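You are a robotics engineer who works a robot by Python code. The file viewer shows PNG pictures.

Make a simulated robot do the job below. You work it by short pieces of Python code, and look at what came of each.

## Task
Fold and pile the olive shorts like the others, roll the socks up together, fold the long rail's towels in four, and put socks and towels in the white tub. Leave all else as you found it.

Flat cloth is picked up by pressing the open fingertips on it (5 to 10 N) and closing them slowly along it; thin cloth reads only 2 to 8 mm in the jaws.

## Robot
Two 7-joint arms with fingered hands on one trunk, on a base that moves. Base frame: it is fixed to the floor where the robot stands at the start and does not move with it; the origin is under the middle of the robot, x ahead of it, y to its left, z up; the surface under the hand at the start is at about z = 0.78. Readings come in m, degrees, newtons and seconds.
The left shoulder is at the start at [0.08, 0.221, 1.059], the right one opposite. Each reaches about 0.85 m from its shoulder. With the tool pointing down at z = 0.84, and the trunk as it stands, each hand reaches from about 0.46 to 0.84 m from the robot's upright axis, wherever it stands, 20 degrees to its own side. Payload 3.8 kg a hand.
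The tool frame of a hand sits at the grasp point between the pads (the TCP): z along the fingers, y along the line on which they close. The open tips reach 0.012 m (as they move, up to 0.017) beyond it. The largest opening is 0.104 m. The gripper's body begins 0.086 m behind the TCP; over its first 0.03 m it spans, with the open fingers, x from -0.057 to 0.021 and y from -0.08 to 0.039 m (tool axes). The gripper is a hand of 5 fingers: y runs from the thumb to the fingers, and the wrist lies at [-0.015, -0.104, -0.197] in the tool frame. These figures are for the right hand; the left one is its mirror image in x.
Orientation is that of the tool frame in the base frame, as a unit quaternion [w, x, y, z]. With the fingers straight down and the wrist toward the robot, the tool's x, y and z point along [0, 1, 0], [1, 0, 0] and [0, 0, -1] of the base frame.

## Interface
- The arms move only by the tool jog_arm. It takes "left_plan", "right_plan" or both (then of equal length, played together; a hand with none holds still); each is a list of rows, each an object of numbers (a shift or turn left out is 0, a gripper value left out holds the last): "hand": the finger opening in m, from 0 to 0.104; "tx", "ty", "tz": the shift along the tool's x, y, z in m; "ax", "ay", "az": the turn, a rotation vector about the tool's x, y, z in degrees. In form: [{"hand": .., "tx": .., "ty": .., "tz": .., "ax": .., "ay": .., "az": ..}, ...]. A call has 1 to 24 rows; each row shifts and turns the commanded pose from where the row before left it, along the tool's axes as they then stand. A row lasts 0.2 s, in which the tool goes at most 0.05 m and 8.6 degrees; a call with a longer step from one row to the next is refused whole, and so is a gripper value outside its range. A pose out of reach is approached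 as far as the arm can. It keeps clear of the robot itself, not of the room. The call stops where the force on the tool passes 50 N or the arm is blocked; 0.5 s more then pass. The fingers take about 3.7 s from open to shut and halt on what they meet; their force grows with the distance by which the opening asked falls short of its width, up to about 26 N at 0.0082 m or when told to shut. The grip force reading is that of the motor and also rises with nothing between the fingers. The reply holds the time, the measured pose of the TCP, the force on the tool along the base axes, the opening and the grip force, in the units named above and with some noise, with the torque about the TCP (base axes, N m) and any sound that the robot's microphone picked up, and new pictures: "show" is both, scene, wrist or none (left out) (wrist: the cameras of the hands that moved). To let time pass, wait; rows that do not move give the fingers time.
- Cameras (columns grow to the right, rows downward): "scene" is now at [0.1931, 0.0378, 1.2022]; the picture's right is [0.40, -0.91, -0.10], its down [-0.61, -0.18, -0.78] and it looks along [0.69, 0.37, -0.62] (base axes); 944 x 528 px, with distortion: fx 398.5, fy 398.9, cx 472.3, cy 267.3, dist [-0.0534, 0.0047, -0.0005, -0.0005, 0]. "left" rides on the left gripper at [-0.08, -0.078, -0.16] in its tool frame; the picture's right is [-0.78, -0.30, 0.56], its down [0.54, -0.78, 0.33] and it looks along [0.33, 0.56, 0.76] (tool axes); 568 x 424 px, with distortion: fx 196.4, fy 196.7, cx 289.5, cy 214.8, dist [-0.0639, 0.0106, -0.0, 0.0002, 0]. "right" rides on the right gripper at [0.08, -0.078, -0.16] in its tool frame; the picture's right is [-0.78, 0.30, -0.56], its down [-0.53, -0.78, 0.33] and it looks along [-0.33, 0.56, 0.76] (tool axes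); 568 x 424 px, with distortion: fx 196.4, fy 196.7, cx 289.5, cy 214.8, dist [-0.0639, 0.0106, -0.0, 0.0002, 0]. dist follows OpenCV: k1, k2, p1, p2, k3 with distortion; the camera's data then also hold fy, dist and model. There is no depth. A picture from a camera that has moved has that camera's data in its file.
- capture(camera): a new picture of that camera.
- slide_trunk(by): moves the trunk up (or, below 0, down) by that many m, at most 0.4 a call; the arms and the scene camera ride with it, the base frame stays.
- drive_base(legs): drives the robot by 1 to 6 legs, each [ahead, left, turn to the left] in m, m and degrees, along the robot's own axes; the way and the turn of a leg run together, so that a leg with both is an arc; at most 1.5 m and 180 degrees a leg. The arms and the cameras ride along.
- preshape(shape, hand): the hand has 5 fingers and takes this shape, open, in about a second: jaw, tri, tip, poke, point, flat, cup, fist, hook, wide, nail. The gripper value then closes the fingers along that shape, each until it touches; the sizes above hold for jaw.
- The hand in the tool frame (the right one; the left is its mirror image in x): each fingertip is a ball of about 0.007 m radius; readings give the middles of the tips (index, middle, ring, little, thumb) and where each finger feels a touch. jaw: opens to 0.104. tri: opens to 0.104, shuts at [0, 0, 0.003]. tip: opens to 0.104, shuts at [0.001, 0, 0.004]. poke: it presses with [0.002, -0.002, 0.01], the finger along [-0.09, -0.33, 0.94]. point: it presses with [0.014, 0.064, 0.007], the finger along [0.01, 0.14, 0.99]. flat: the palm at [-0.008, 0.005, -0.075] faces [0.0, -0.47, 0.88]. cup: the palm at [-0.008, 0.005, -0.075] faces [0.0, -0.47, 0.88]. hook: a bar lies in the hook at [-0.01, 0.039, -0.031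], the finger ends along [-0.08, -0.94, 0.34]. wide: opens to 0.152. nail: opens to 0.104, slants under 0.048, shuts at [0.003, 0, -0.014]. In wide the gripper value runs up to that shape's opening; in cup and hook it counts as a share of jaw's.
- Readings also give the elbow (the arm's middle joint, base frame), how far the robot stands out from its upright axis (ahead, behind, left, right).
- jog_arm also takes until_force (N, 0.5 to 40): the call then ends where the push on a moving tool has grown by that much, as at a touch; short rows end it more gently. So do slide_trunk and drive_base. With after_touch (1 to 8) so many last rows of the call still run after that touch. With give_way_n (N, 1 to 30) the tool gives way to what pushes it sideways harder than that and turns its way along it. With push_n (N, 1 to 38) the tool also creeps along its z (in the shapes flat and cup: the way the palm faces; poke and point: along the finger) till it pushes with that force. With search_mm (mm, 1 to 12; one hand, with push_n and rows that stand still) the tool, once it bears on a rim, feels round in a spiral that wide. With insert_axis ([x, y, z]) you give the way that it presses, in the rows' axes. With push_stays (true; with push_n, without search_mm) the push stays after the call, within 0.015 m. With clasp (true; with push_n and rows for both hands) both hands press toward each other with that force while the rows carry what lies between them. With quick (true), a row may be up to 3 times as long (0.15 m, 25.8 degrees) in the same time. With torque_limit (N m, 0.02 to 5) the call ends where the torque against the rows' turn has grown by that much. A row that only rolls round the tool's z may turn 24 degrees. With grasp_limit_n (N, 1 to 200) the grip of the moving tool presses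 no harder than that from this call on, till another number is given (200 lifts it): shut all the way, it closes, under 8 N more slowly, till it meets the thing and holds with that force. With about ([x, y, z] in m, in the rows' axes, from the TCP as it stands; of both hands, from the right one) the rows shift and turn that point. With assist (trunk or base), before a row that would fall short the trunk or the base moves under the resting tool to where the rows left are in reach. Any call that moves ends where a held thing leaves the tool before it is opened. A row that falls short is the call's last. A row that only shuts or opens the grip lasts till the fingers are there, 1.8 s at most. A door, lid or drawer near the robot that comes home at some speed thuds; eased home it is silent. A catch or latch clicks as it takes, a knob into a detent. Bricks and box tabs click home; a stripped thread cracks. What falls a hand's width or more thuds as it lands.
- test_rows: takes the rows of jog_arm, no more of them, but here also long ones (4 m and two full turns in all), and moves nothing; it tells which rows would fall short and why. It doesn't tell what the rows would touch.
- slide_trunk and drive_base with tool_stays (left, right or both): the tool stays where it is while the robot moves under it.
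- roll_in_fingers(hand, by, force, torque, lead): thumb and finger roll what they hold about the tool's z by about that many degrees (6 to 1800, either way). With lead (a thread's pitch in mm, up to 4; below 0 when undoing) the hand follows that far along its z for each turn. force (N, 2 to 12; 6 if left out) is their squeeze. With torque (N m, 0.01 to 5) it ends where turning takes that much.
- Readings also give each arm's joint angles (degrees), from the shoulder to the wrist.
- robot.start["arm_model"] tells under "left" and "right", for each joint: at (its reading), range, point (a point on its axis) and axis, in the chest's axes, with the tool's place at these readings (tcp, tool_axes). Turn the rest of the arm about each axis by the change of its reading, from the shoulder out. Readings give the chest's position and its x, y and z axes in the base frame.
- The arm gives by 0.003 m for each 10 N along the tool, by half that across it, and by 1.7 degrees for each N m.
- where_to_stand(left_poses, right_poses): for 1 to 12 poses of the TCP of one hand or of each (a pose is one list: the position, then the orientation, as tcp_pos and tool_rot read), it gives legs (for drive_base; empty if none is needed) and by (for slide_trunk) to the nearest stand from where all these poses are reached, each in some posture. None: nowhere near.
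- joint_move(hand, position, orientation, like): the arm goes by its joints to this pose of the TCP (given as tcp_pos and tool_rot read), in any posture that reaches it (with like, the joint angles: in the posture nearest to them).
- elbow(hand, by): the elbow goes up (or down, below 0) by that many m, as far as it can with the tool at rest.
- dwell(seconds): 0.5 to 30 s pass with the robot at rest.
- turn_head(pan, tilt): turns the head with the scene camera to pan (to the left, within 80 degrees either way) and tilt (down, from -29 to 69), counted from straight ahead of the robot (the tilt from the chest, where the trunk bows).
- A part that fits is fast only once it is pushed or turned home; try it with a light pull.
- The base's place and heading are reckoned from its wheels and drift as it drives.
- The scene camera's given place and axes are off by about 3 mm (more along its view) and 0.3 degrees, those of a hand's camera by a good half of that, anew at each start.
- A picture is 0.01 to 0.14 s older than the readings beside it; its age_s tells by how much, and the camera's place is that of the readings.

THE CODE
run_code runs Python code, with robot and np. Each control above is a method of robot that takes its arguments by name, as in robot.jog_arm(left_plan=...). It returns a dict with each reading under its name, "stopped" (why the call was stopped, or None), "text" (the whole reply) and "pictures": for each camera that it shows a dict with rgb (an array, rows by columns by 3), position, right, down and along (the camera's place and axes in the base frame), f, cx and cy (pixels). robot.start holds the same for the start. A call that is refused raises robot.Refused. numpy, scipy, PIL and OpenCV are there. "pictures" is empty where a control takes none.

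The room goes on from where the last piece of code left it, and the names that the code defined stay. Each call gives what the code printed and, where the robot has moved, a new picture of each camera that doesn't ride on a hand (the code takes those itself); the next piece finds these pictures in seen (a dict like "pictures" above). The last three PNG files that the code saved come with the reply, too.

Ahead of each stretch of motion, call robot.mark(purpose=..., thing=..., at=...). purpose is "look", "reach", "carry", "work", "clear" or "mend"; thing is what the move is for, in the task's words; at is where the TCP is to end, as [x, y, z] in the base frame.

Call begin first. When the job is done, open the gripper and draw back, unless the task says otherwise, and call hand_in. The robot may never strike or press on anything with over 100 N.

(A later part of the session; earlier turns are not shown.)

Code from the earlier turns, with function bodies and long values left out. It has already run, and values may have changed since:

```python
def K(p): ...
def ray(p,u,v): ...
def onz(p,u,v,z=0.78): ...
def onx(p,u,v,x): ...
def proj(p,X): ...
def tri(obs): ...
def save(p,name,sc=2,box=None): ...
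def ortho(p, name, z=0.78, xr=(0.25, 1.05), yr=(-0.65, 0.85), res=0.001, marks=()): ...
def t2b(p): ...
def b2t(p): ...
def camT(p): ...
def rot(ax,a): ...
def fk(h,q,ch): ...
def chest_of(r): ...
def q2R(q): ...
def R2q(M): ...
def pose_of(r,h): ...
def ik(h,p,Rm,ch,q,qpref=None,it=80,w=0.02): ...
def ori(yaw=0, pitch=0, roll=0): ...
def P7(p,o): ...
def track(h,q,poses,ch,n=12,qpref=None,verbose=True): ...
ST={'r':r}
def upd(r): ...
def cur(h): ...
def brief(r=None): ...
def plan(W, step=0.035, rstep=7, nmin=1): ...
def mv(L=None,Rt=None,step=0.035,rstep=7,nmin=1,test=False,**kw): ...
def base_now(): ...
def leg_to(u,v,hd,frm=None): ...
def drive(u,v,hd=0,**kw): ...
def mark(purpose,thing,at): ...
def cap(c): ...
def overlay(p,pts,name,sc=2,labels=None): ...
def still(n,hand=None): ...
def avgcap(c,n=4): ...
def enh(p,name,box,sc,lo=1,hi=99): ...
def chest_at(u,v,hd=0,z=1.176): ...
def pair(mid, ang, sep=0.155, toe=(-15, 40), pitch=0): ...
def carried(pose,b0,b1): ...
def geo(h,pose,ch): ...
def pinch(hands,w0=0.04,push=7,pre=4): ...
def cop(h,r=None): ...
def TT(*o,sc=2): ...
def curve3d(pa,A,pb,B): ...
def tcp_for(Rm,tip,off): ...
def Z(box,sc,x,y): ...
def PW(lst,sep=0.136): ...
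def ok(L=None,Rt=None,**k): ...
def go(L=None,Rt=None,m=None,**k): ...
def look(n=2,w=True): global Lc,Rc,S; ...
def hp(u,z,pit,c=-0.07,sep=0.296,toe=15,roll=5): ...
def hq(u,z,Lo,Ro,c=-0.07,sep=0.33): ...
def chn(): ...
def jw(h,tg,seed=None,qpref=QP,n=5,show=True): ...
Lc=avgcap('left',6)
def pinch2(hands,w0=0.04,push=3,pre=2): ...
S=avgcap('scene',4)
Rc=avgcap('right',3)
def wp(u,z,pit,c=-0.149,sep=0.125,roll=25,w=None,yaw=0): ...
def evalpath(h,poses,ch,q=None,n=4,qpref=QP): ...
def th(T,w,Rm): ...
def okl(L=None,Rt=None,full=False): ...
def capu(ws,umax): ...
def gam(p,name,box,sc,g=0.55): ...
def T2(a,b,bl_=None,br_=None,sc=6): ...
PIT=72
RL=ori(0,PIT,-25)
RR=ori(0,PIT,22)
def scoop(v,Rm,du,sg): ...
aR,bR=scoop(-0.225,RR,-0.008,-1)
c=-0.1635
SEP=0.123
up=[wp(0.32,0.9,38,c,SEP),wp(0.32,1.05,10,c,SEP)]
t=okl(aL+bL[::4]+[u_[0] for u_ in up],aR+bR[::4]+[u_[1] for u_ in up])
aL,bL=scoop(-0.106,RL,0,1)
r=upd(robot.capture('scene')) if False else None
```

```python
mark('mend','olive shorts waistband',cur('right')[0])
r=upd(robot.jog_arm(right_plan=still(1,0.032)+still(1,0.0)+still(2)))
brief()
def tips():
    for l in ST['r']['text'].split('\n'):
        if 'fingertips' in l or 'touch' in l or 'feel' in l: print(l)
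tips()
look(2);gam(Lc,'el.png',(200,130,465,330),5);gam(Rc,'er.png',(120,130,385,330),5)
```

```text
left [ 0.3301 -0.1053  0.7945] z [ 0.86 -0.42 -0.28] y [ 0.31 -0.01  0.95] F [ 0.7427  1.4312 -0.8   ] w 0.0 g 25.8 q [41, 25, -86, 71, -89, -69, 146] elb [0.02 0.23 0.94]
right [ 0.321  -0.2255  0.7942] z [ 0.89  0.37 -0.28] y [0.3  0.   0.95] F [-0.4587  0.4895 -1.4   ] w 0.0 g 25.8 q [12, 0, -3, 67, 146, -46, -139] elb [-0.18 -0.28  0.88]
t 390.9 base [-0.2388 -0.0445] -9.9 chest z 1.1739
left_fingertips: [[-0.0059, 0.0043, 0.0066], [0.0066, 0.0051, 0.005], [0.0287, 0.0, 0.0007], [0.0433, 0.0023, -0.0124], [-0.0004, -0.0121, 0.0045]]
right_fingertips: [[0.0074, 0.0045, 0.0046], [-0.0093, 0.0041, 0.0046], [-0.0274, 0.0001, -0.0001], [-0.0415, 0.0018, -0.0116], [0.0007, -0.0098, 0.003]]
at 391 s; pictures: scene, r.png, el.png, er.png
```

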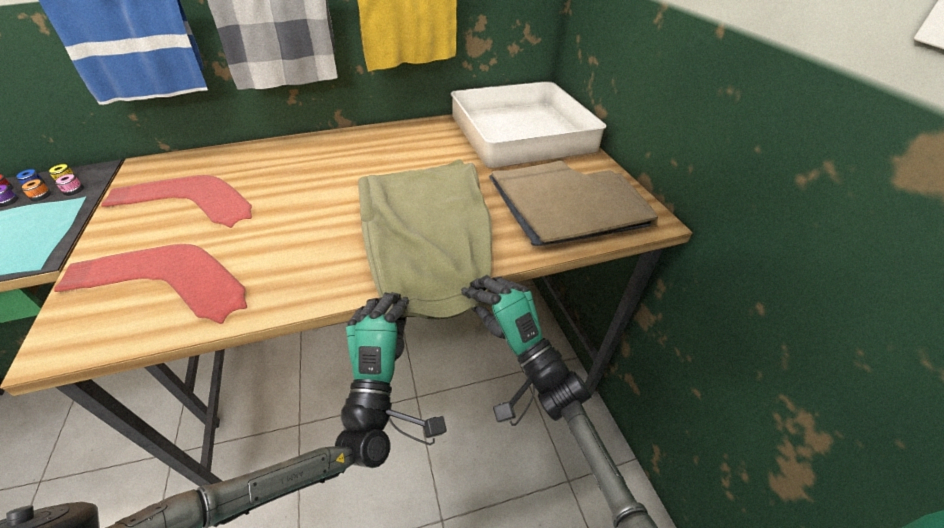

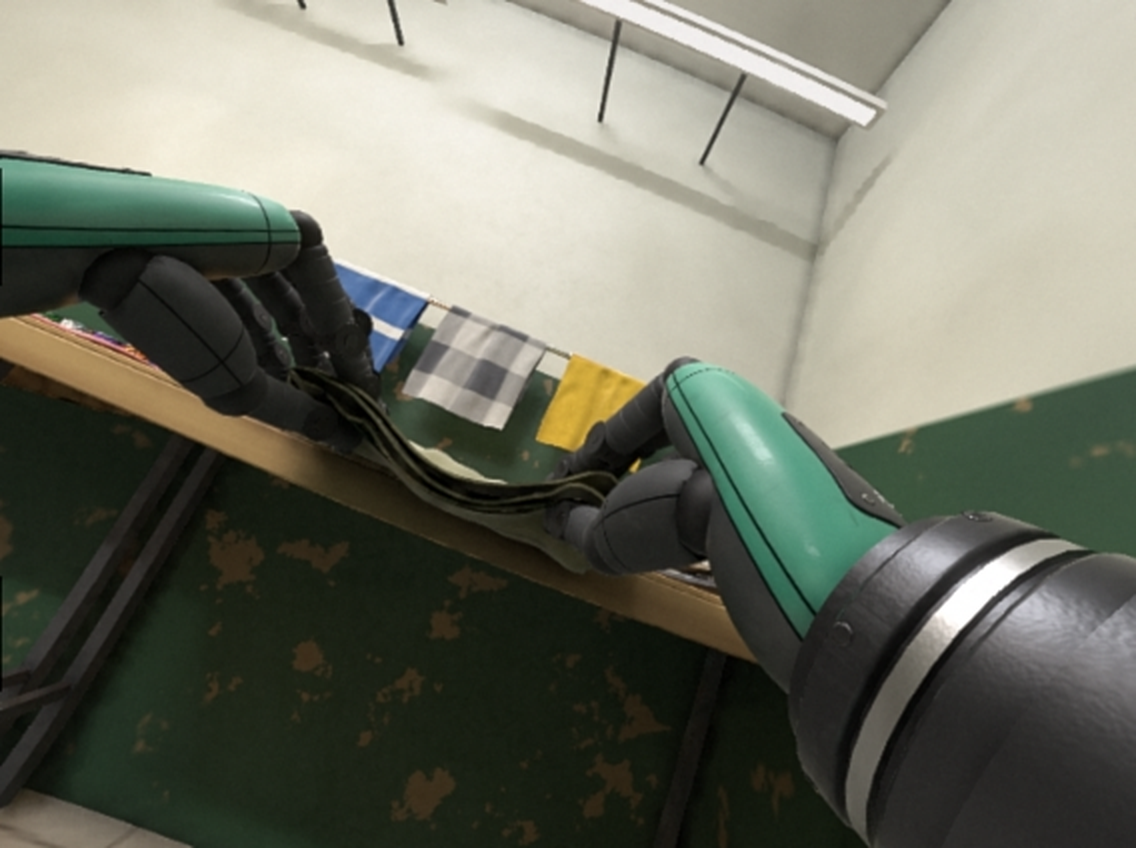

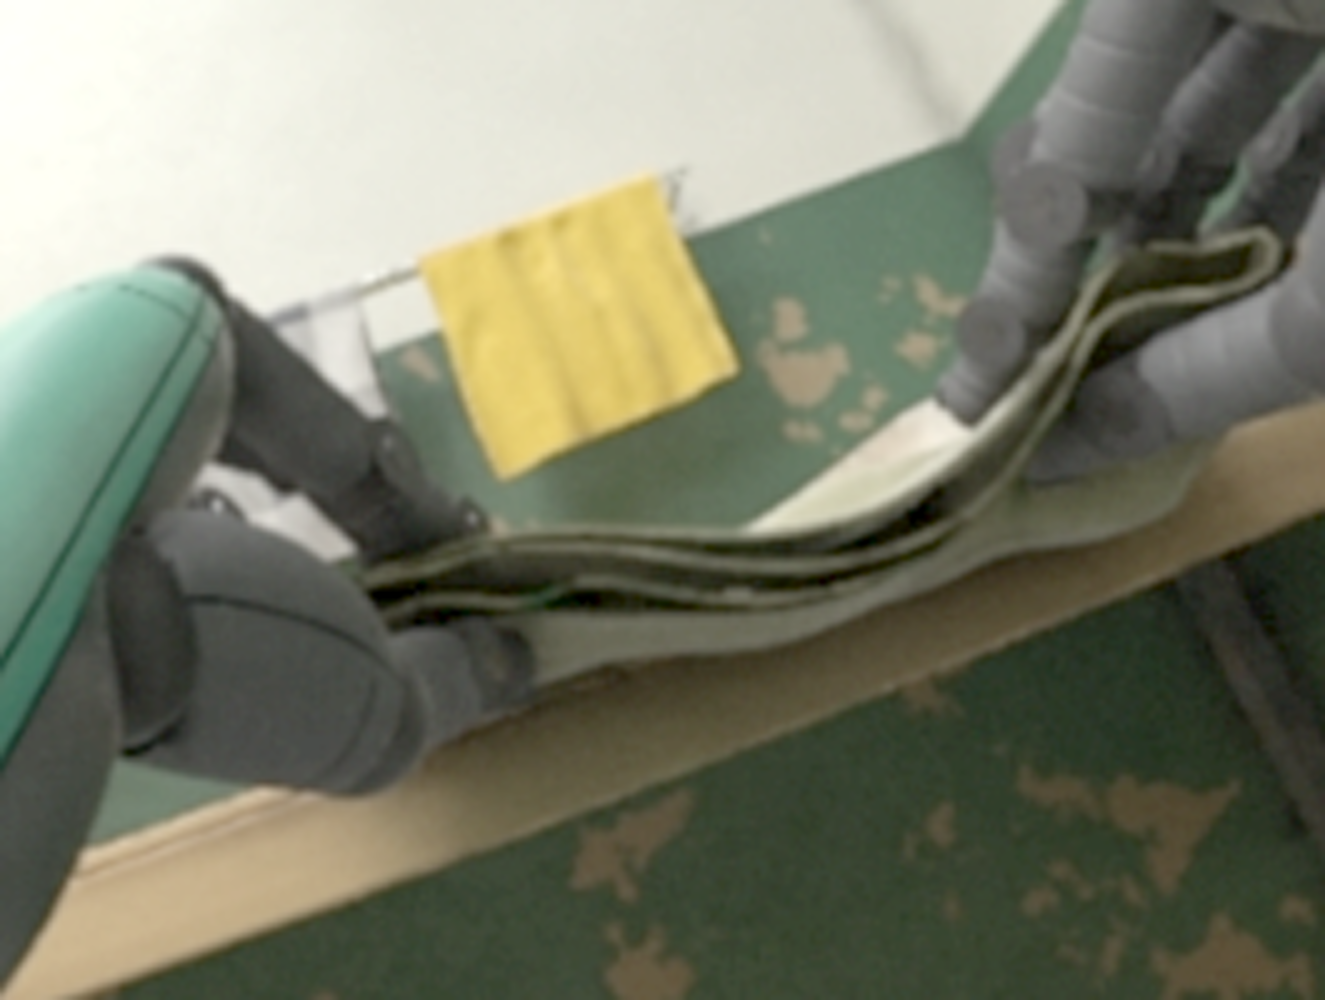

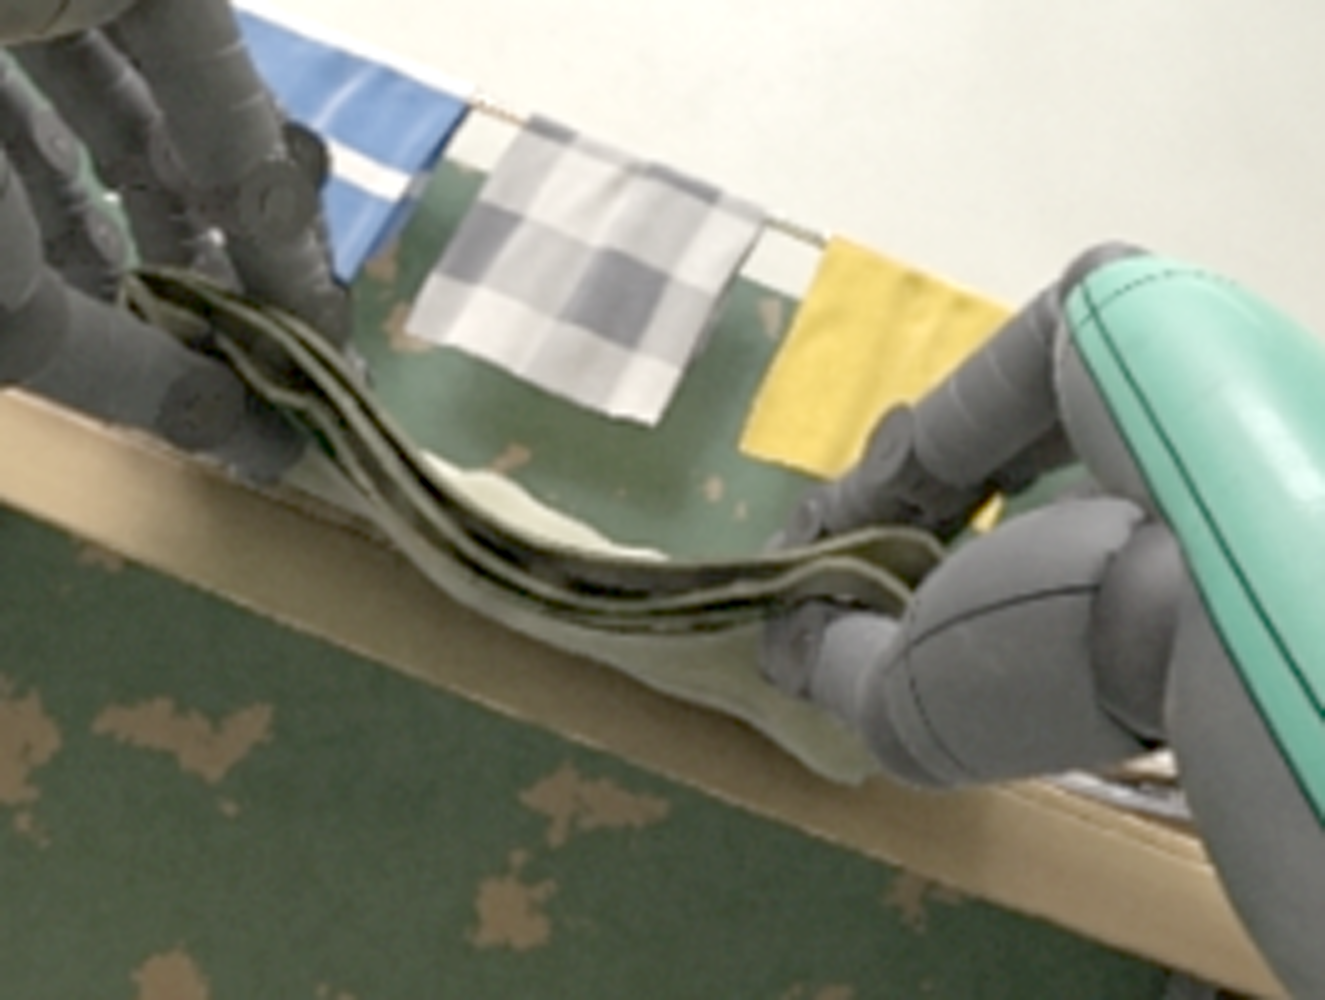

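```python
c=-0.166;SEP=0.130
def both(ps): return [p[0] for p in ps],[p[1] for p in ps]
up=[wp(0.32,0.86,52,c,SEP),wp(0.315,0.96,32,c,SEP),wp(0.315,1.06,15,c,SEP)]
L_,R_=both(up)
print(okl(*both(up+[wp(0.31,1.12,10,c,SEP),wp(0.43,0.98,5,c,SEP)])))
r=go(L_,R_,m=('work','olive shorts'),step=0.02,rstep=4.5)
look(2)
```

```text
right hand would fall short: row 3, 4, 5 (row 3: joint 3, 5 at its end (1 is at the shoulder); short by 0.066 m and 12.0 degrees; another posture of the arm reaches the last pose; with assist the robot looks for a place from which the rows are in reach)
left [ 0.3144 -0.1012  1.0596] z [ 0.23 -0.42 -0.88] y [ 0.97 -0.    0.26] F [ 0.7656 -3.6951 -1.5   ] w 0.0 g 25.8 q [72, 40, -58, 119, 33, -78, 82] elb [0.09 0.3  1.08]
right [ 0.316  -0.2308  1.0605] z [ 0.24  0.42 -0.87] y [ 0.97 -0.    0.26] F [ 0.2379  4.3901 -1.2   ] w 0.0 g 25.8 q [44, 13, -10, 109, 37, -85, 22] elb [-0.05 -0.36  0.96]
t 395.2 base [-0.2389 -0.0445] -9.9 chest z 1.1737
at 396 s; pictures: scene, s.png, l.png, r.png
```

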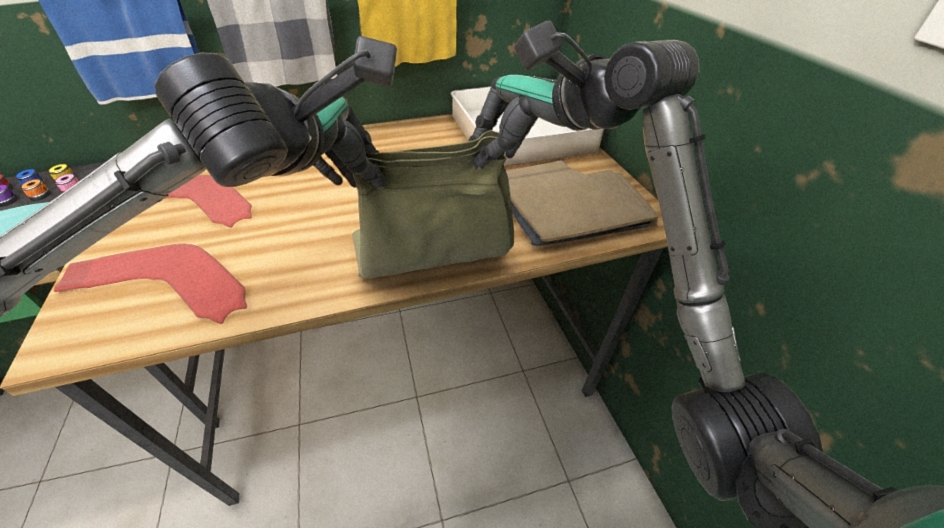

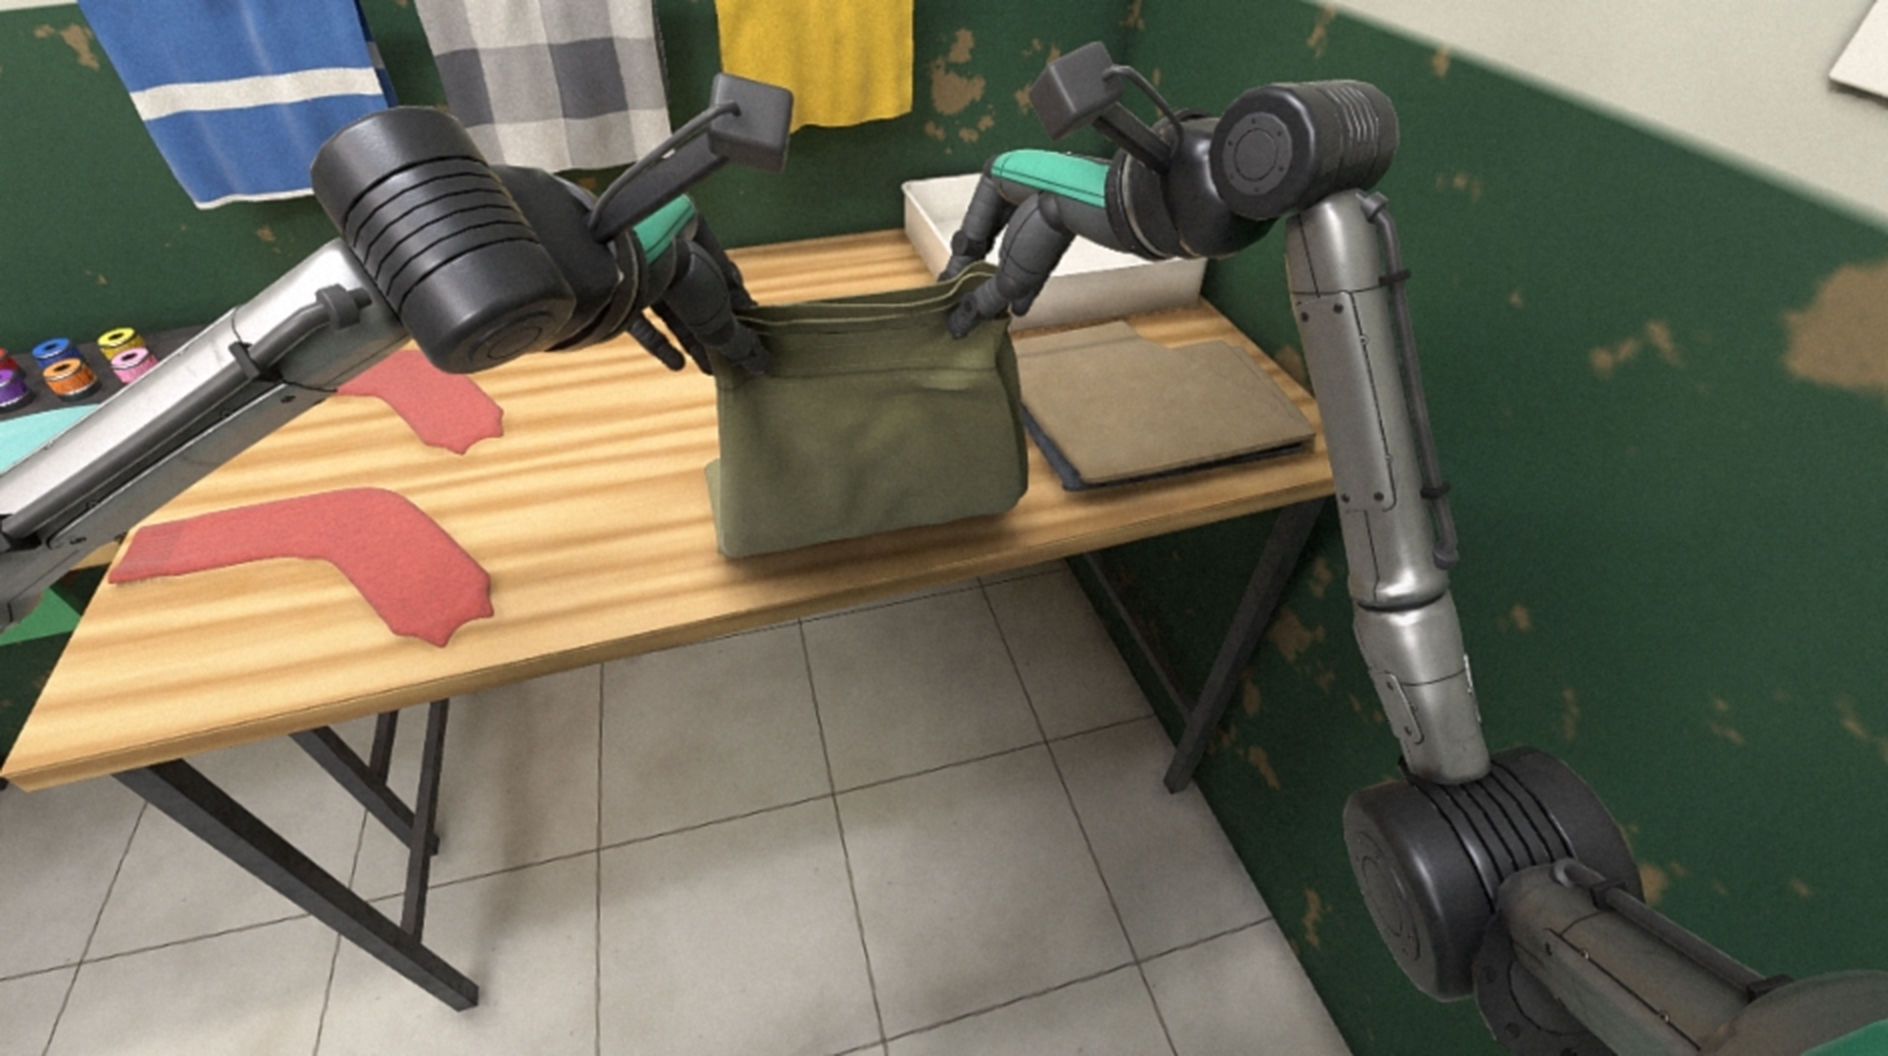

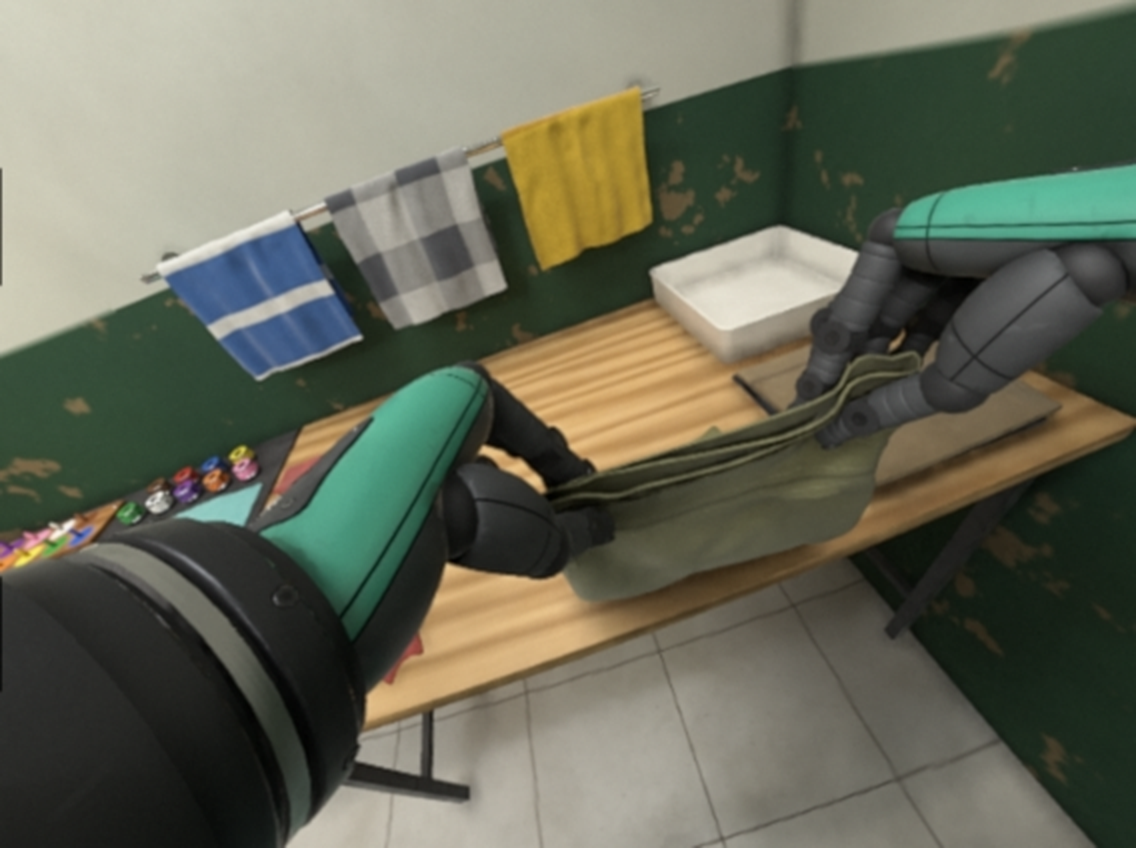

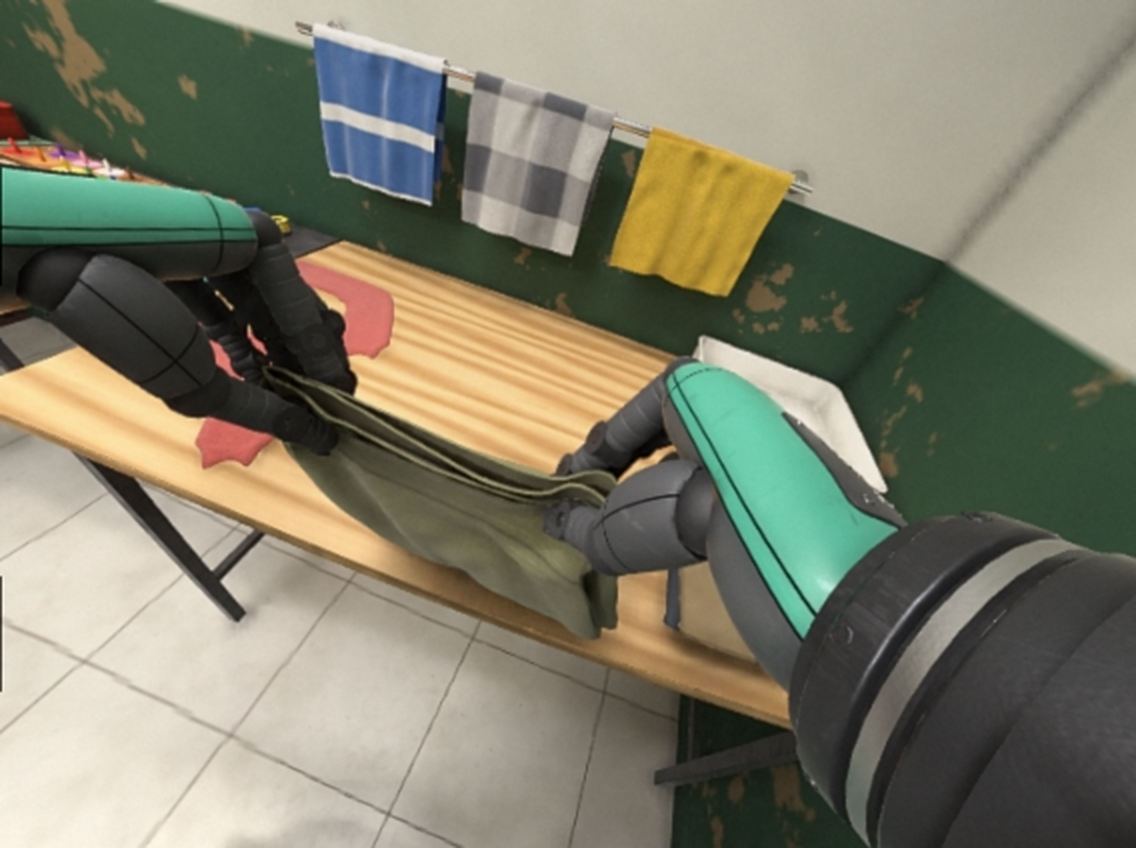

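```python
print(onz(S,354,232,0.783),onz(Lc,357,214,0.785))
print('belly',onz(S,364,278,0.79),onz(S,505,254,0.79))
for pit in (15,):
    print(okl(*both([wp(0.25,1.06,pit,c,SEP),wp(0.27,1.02,15,c,SEP),wp(0.35,1.01,10,c,SEP),wp(0.43,0.97,5,c,SEP)])))
enh(S,'e.png',(330,170,530,300),6,1,99)
```

```text
[ 0.5614 -0.0501  0.783 ] [ 0.581  -0.3062  0.785 ]
belly [ 0.4175 -0.0539  0.79  ] [ 0.4026 -0.3181  0.79  ]
every row is in reach
at 396 s; pictures: scene, e.png
```

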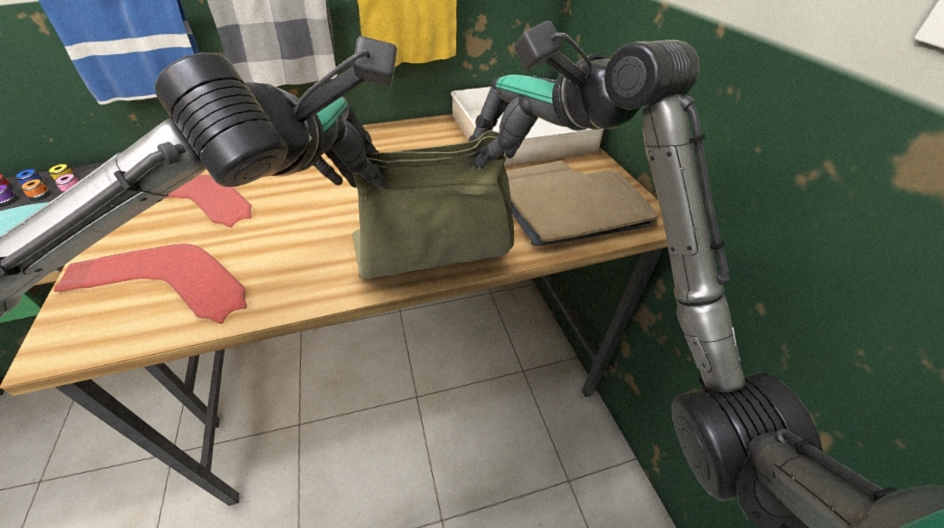

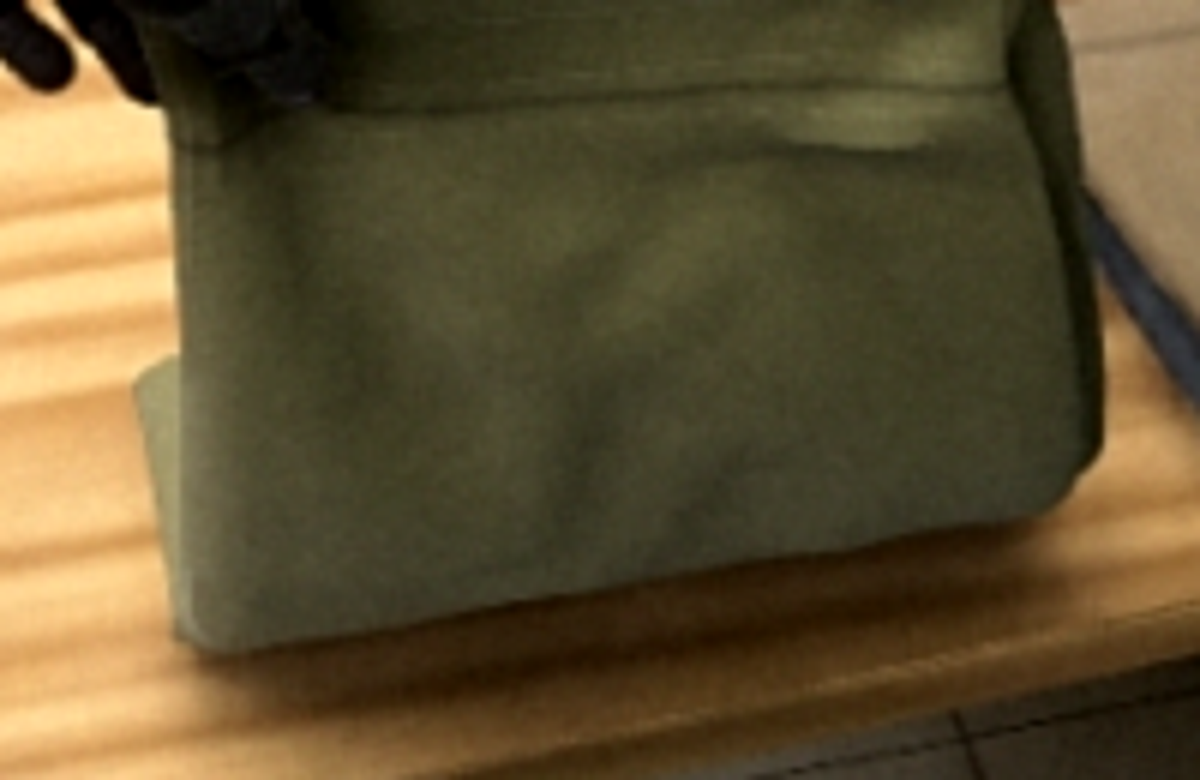

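```python
p1=[wp(0.27,1.06,15,c,SEP),wp(0.32,1.03,13,c+0.006,SEP),wp(0.38,1.015,9,c+0.012,SEP),wp(0.43,0.985,5,c+0.017,SEP)]
r=go(*both(p1),m=('work','olive shorts'),step=0.018,rstep=4.5)
look(2)
ch=chest_at(0.0,-0.05,-10,1.174)
for i,h in enumerate(('left','right')):
    print(evalpath(h,[p1[-1][i],wp(0.50,0.92,-5,c+0.02,SEP)[i],wp(0.555,0.81,-25,c+0.02,SEP)[i]],ch,q=np.array(ST['r'][h+'_joint angles'],float)))
```

```text
left [ 0.4295 -0.0838  0.9852] z [ 0.07 -0.43 -0.9 ] y [ 1.   -0.    0.08] F [ 0.4007 -3.2403 -0.8   ] w 0.0 g 25.6 q [72, 33, -58, 87, 45, -62, 65] elb [0.11 0.26 1.07]
right [ 0.4301 -0.2128  0.9846] z [ 0.08  0.42 -0.9 ] y [ 1.   -0.    0.08] F [-0.4251  3.4626 -0.4   ] w 0.0 g 26.4 q [63, 12, -28, 68, 44, -69, 20] elb [ 0.01 -0.36  1.03]
t 399.2 base [-0.2388 -0.0445] -9.9 chest z 1.1739
(np.float64(0.0), 4, -59, np.float64(0.27), [[67, 51, -67, 140, 34, -82, 99], [70, 50, -73, 120, 44, -67, 91], [69, 37, -78, 85, 68, -59, 70]])
(np.float64(0.0), 12, -62, np.float64(-0.52), [[40, 54, -34, 132, 54, -68, 56], [59, 47, -56, 109, 61, -62, 52], [68, 27, -69, 67, 77, -65, 35]])
at 400 s; pictures: scene, s.png, l.png, r.png
```

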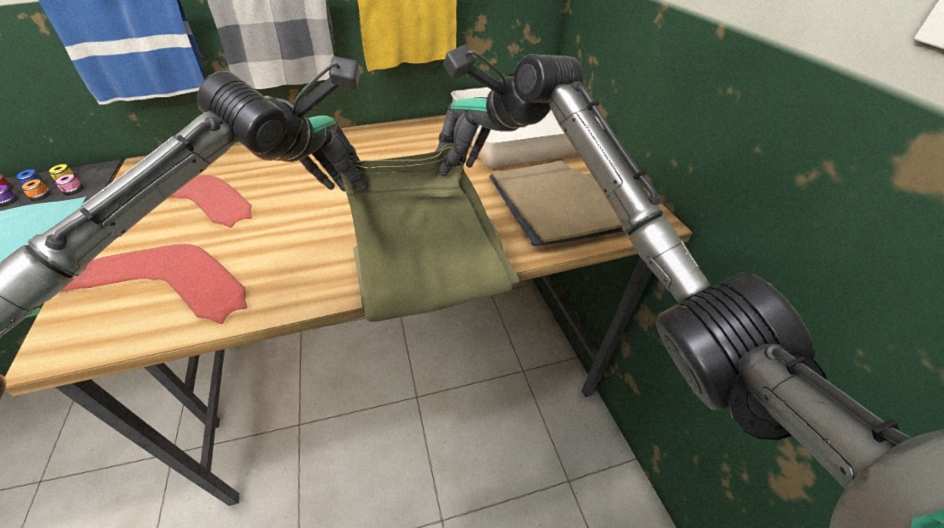

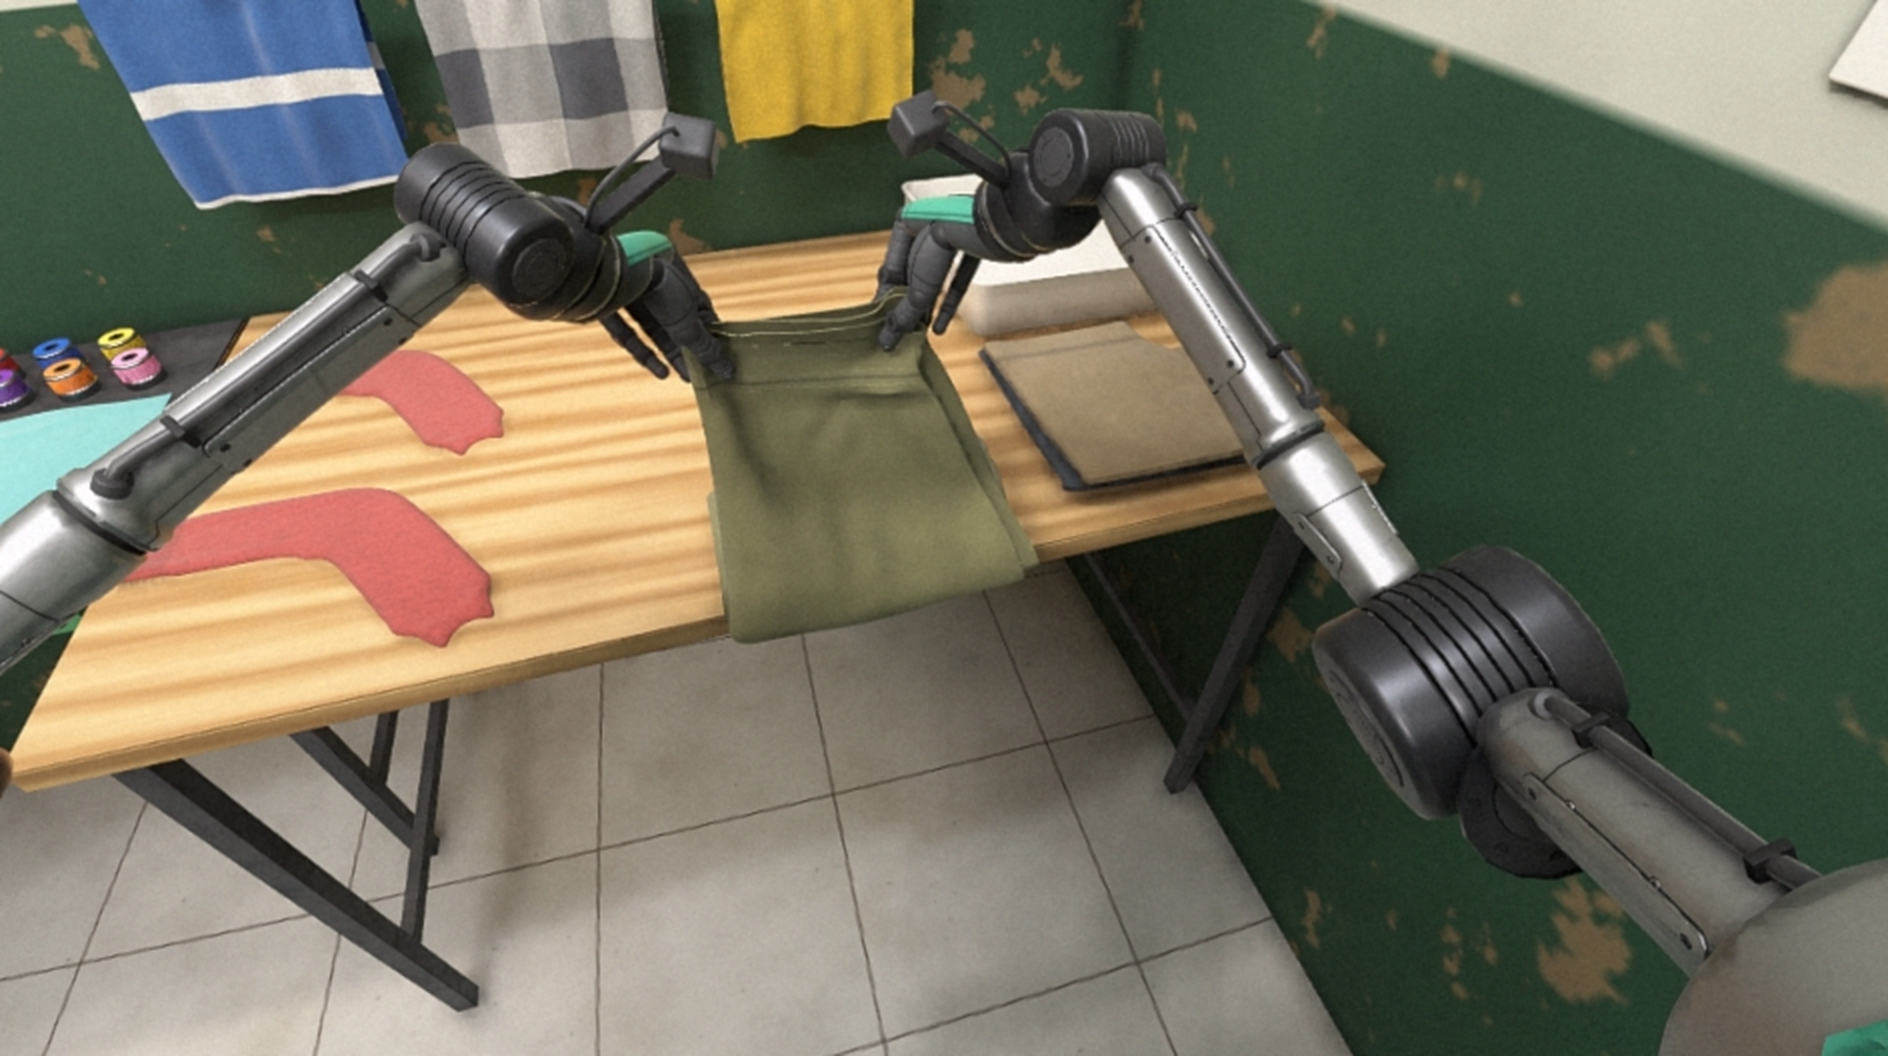

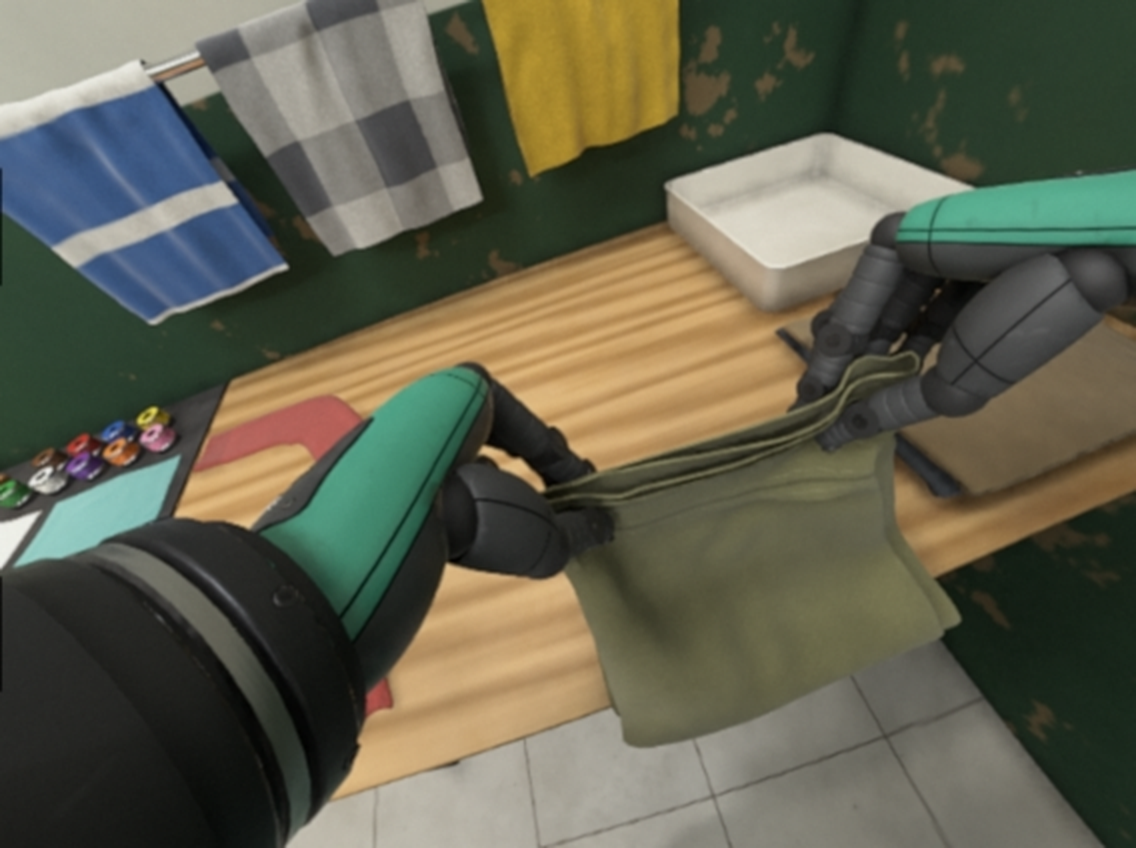

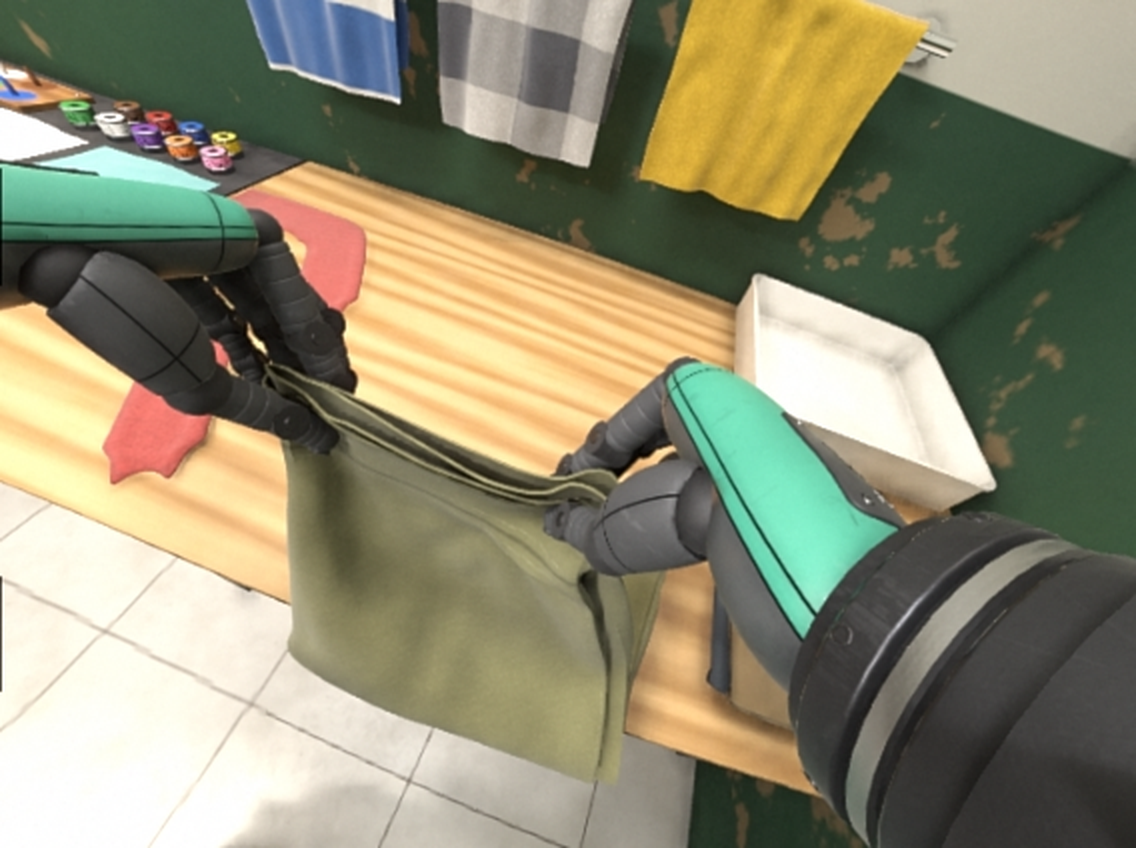

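```python
print('hem L',onz(S,354,247,0.783),'hem R',onz(Rc,331,288,0.785))
TT((S,738,640),(Lc,628,742),(Rc,289,648));TT((S,1038,560),(Lc,960,620),(Rc,616,780))
for bu in (-0.06,-0.03):
  ch=chest_at(bu,-0.045,-10,1.174)
  for i,h in enumerate(('left','right')):
    print(bu,evalpath(h,[p1[-1][i],wp(0.50,0.92,-5,c+0.02,SEP)[i],wp(0.555,0.81,-25,c+0.02,SEP)[i],wp(0.60,0.83,-25,c+0.02,SEP)[i]],ch,q=np.array(ST['r'][h+'_joint angles'],float)))
mark('work','olive shorts',cur('left')[0])
r=drive(-0.02,-0.05,-10,tool_stays='both');print(r['stopped']);brief()
look(2)
```

```text
hem L [ 0.5156 -0.0451  0.783 ] hem R [ 0.4941 -0.3275  0.785 ]
   [ 0.3314 -0.0478  0.7787] [[-0.8, -0.4], [0.0, 1.1], [1.4, 0.0]]
   [ 0.3261 -0.3151  0.7982] [[0.5, -0.6], [-1.9, -0.4], [-0.1, 1.5]]
-0.06 (np.float64(0.0), 16, -58, np.float64(0.19), [[69, 49, -66, 128, 37, -76, 92], [72, 45, -72, 106, 49, -63, 83], [72, 28, -76, 65, 73, -59, 58], [76, 20, -73, 48, 78, -61, 47]])
-0.06 (np.float64(0.0276), 4, -61, np.float64(-0.5), [[48, 47, -39, 119, 55, -67, 50], [65, 39, -58, 93, 64, -61, 44], [74, 11, -67, 36, 80, -65, 20], [82, -4, -65, 6, 84, -65, 6]])
-0.03 (np.float64(0.0), 10, -59, np.float64(0.22), [[69, 50, -67, 134, 36, -79, 96], [71, 47, -73, 113, 46, -66, 87], [71, 33, -77, 76, 71, -59, 65], [74, 26, -75, 62, 76, -60, 56]])
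-0.03 (np.float64(0.0), 18, -62, np.float64(-0.51), [[44, 51, -36, 126, 54, -67, 52], [62, 44, -57, 101, 63, -62, 48], [70, 21, -68, 54, 79, -65, 29], [78, 6, -66, 25, 82, -66, 15]])
None
left [ 0.4304 -0.0833  0.9847] z [ 0.07 -0.42 -0.9 ] y [1.   0.   0.08] F [ 0.7488 -5.1816 -0.9   ] w 0.0 g 26.2 q [61, 49, -60, 136, 34, -82, 93] elb [0.28 0.33 1.06]
right [ 0.4318 -0.2134  0.9851] z [ 0.08  0.42 -0.9 ] y [ 1.   -0.    0.09] F [-0.1411  5.3833 -0.5   ] w 0.0 g 26.2 q [30, 31, -18, 128, 44, -83, 40] elb [ 0.09 -0.44  0.95]
t 404.9 base [-0.0191 -0.0479] -9.9 chest z 1.1741
at 405 s; pictures: scene, s.png, l.png, r.png
```

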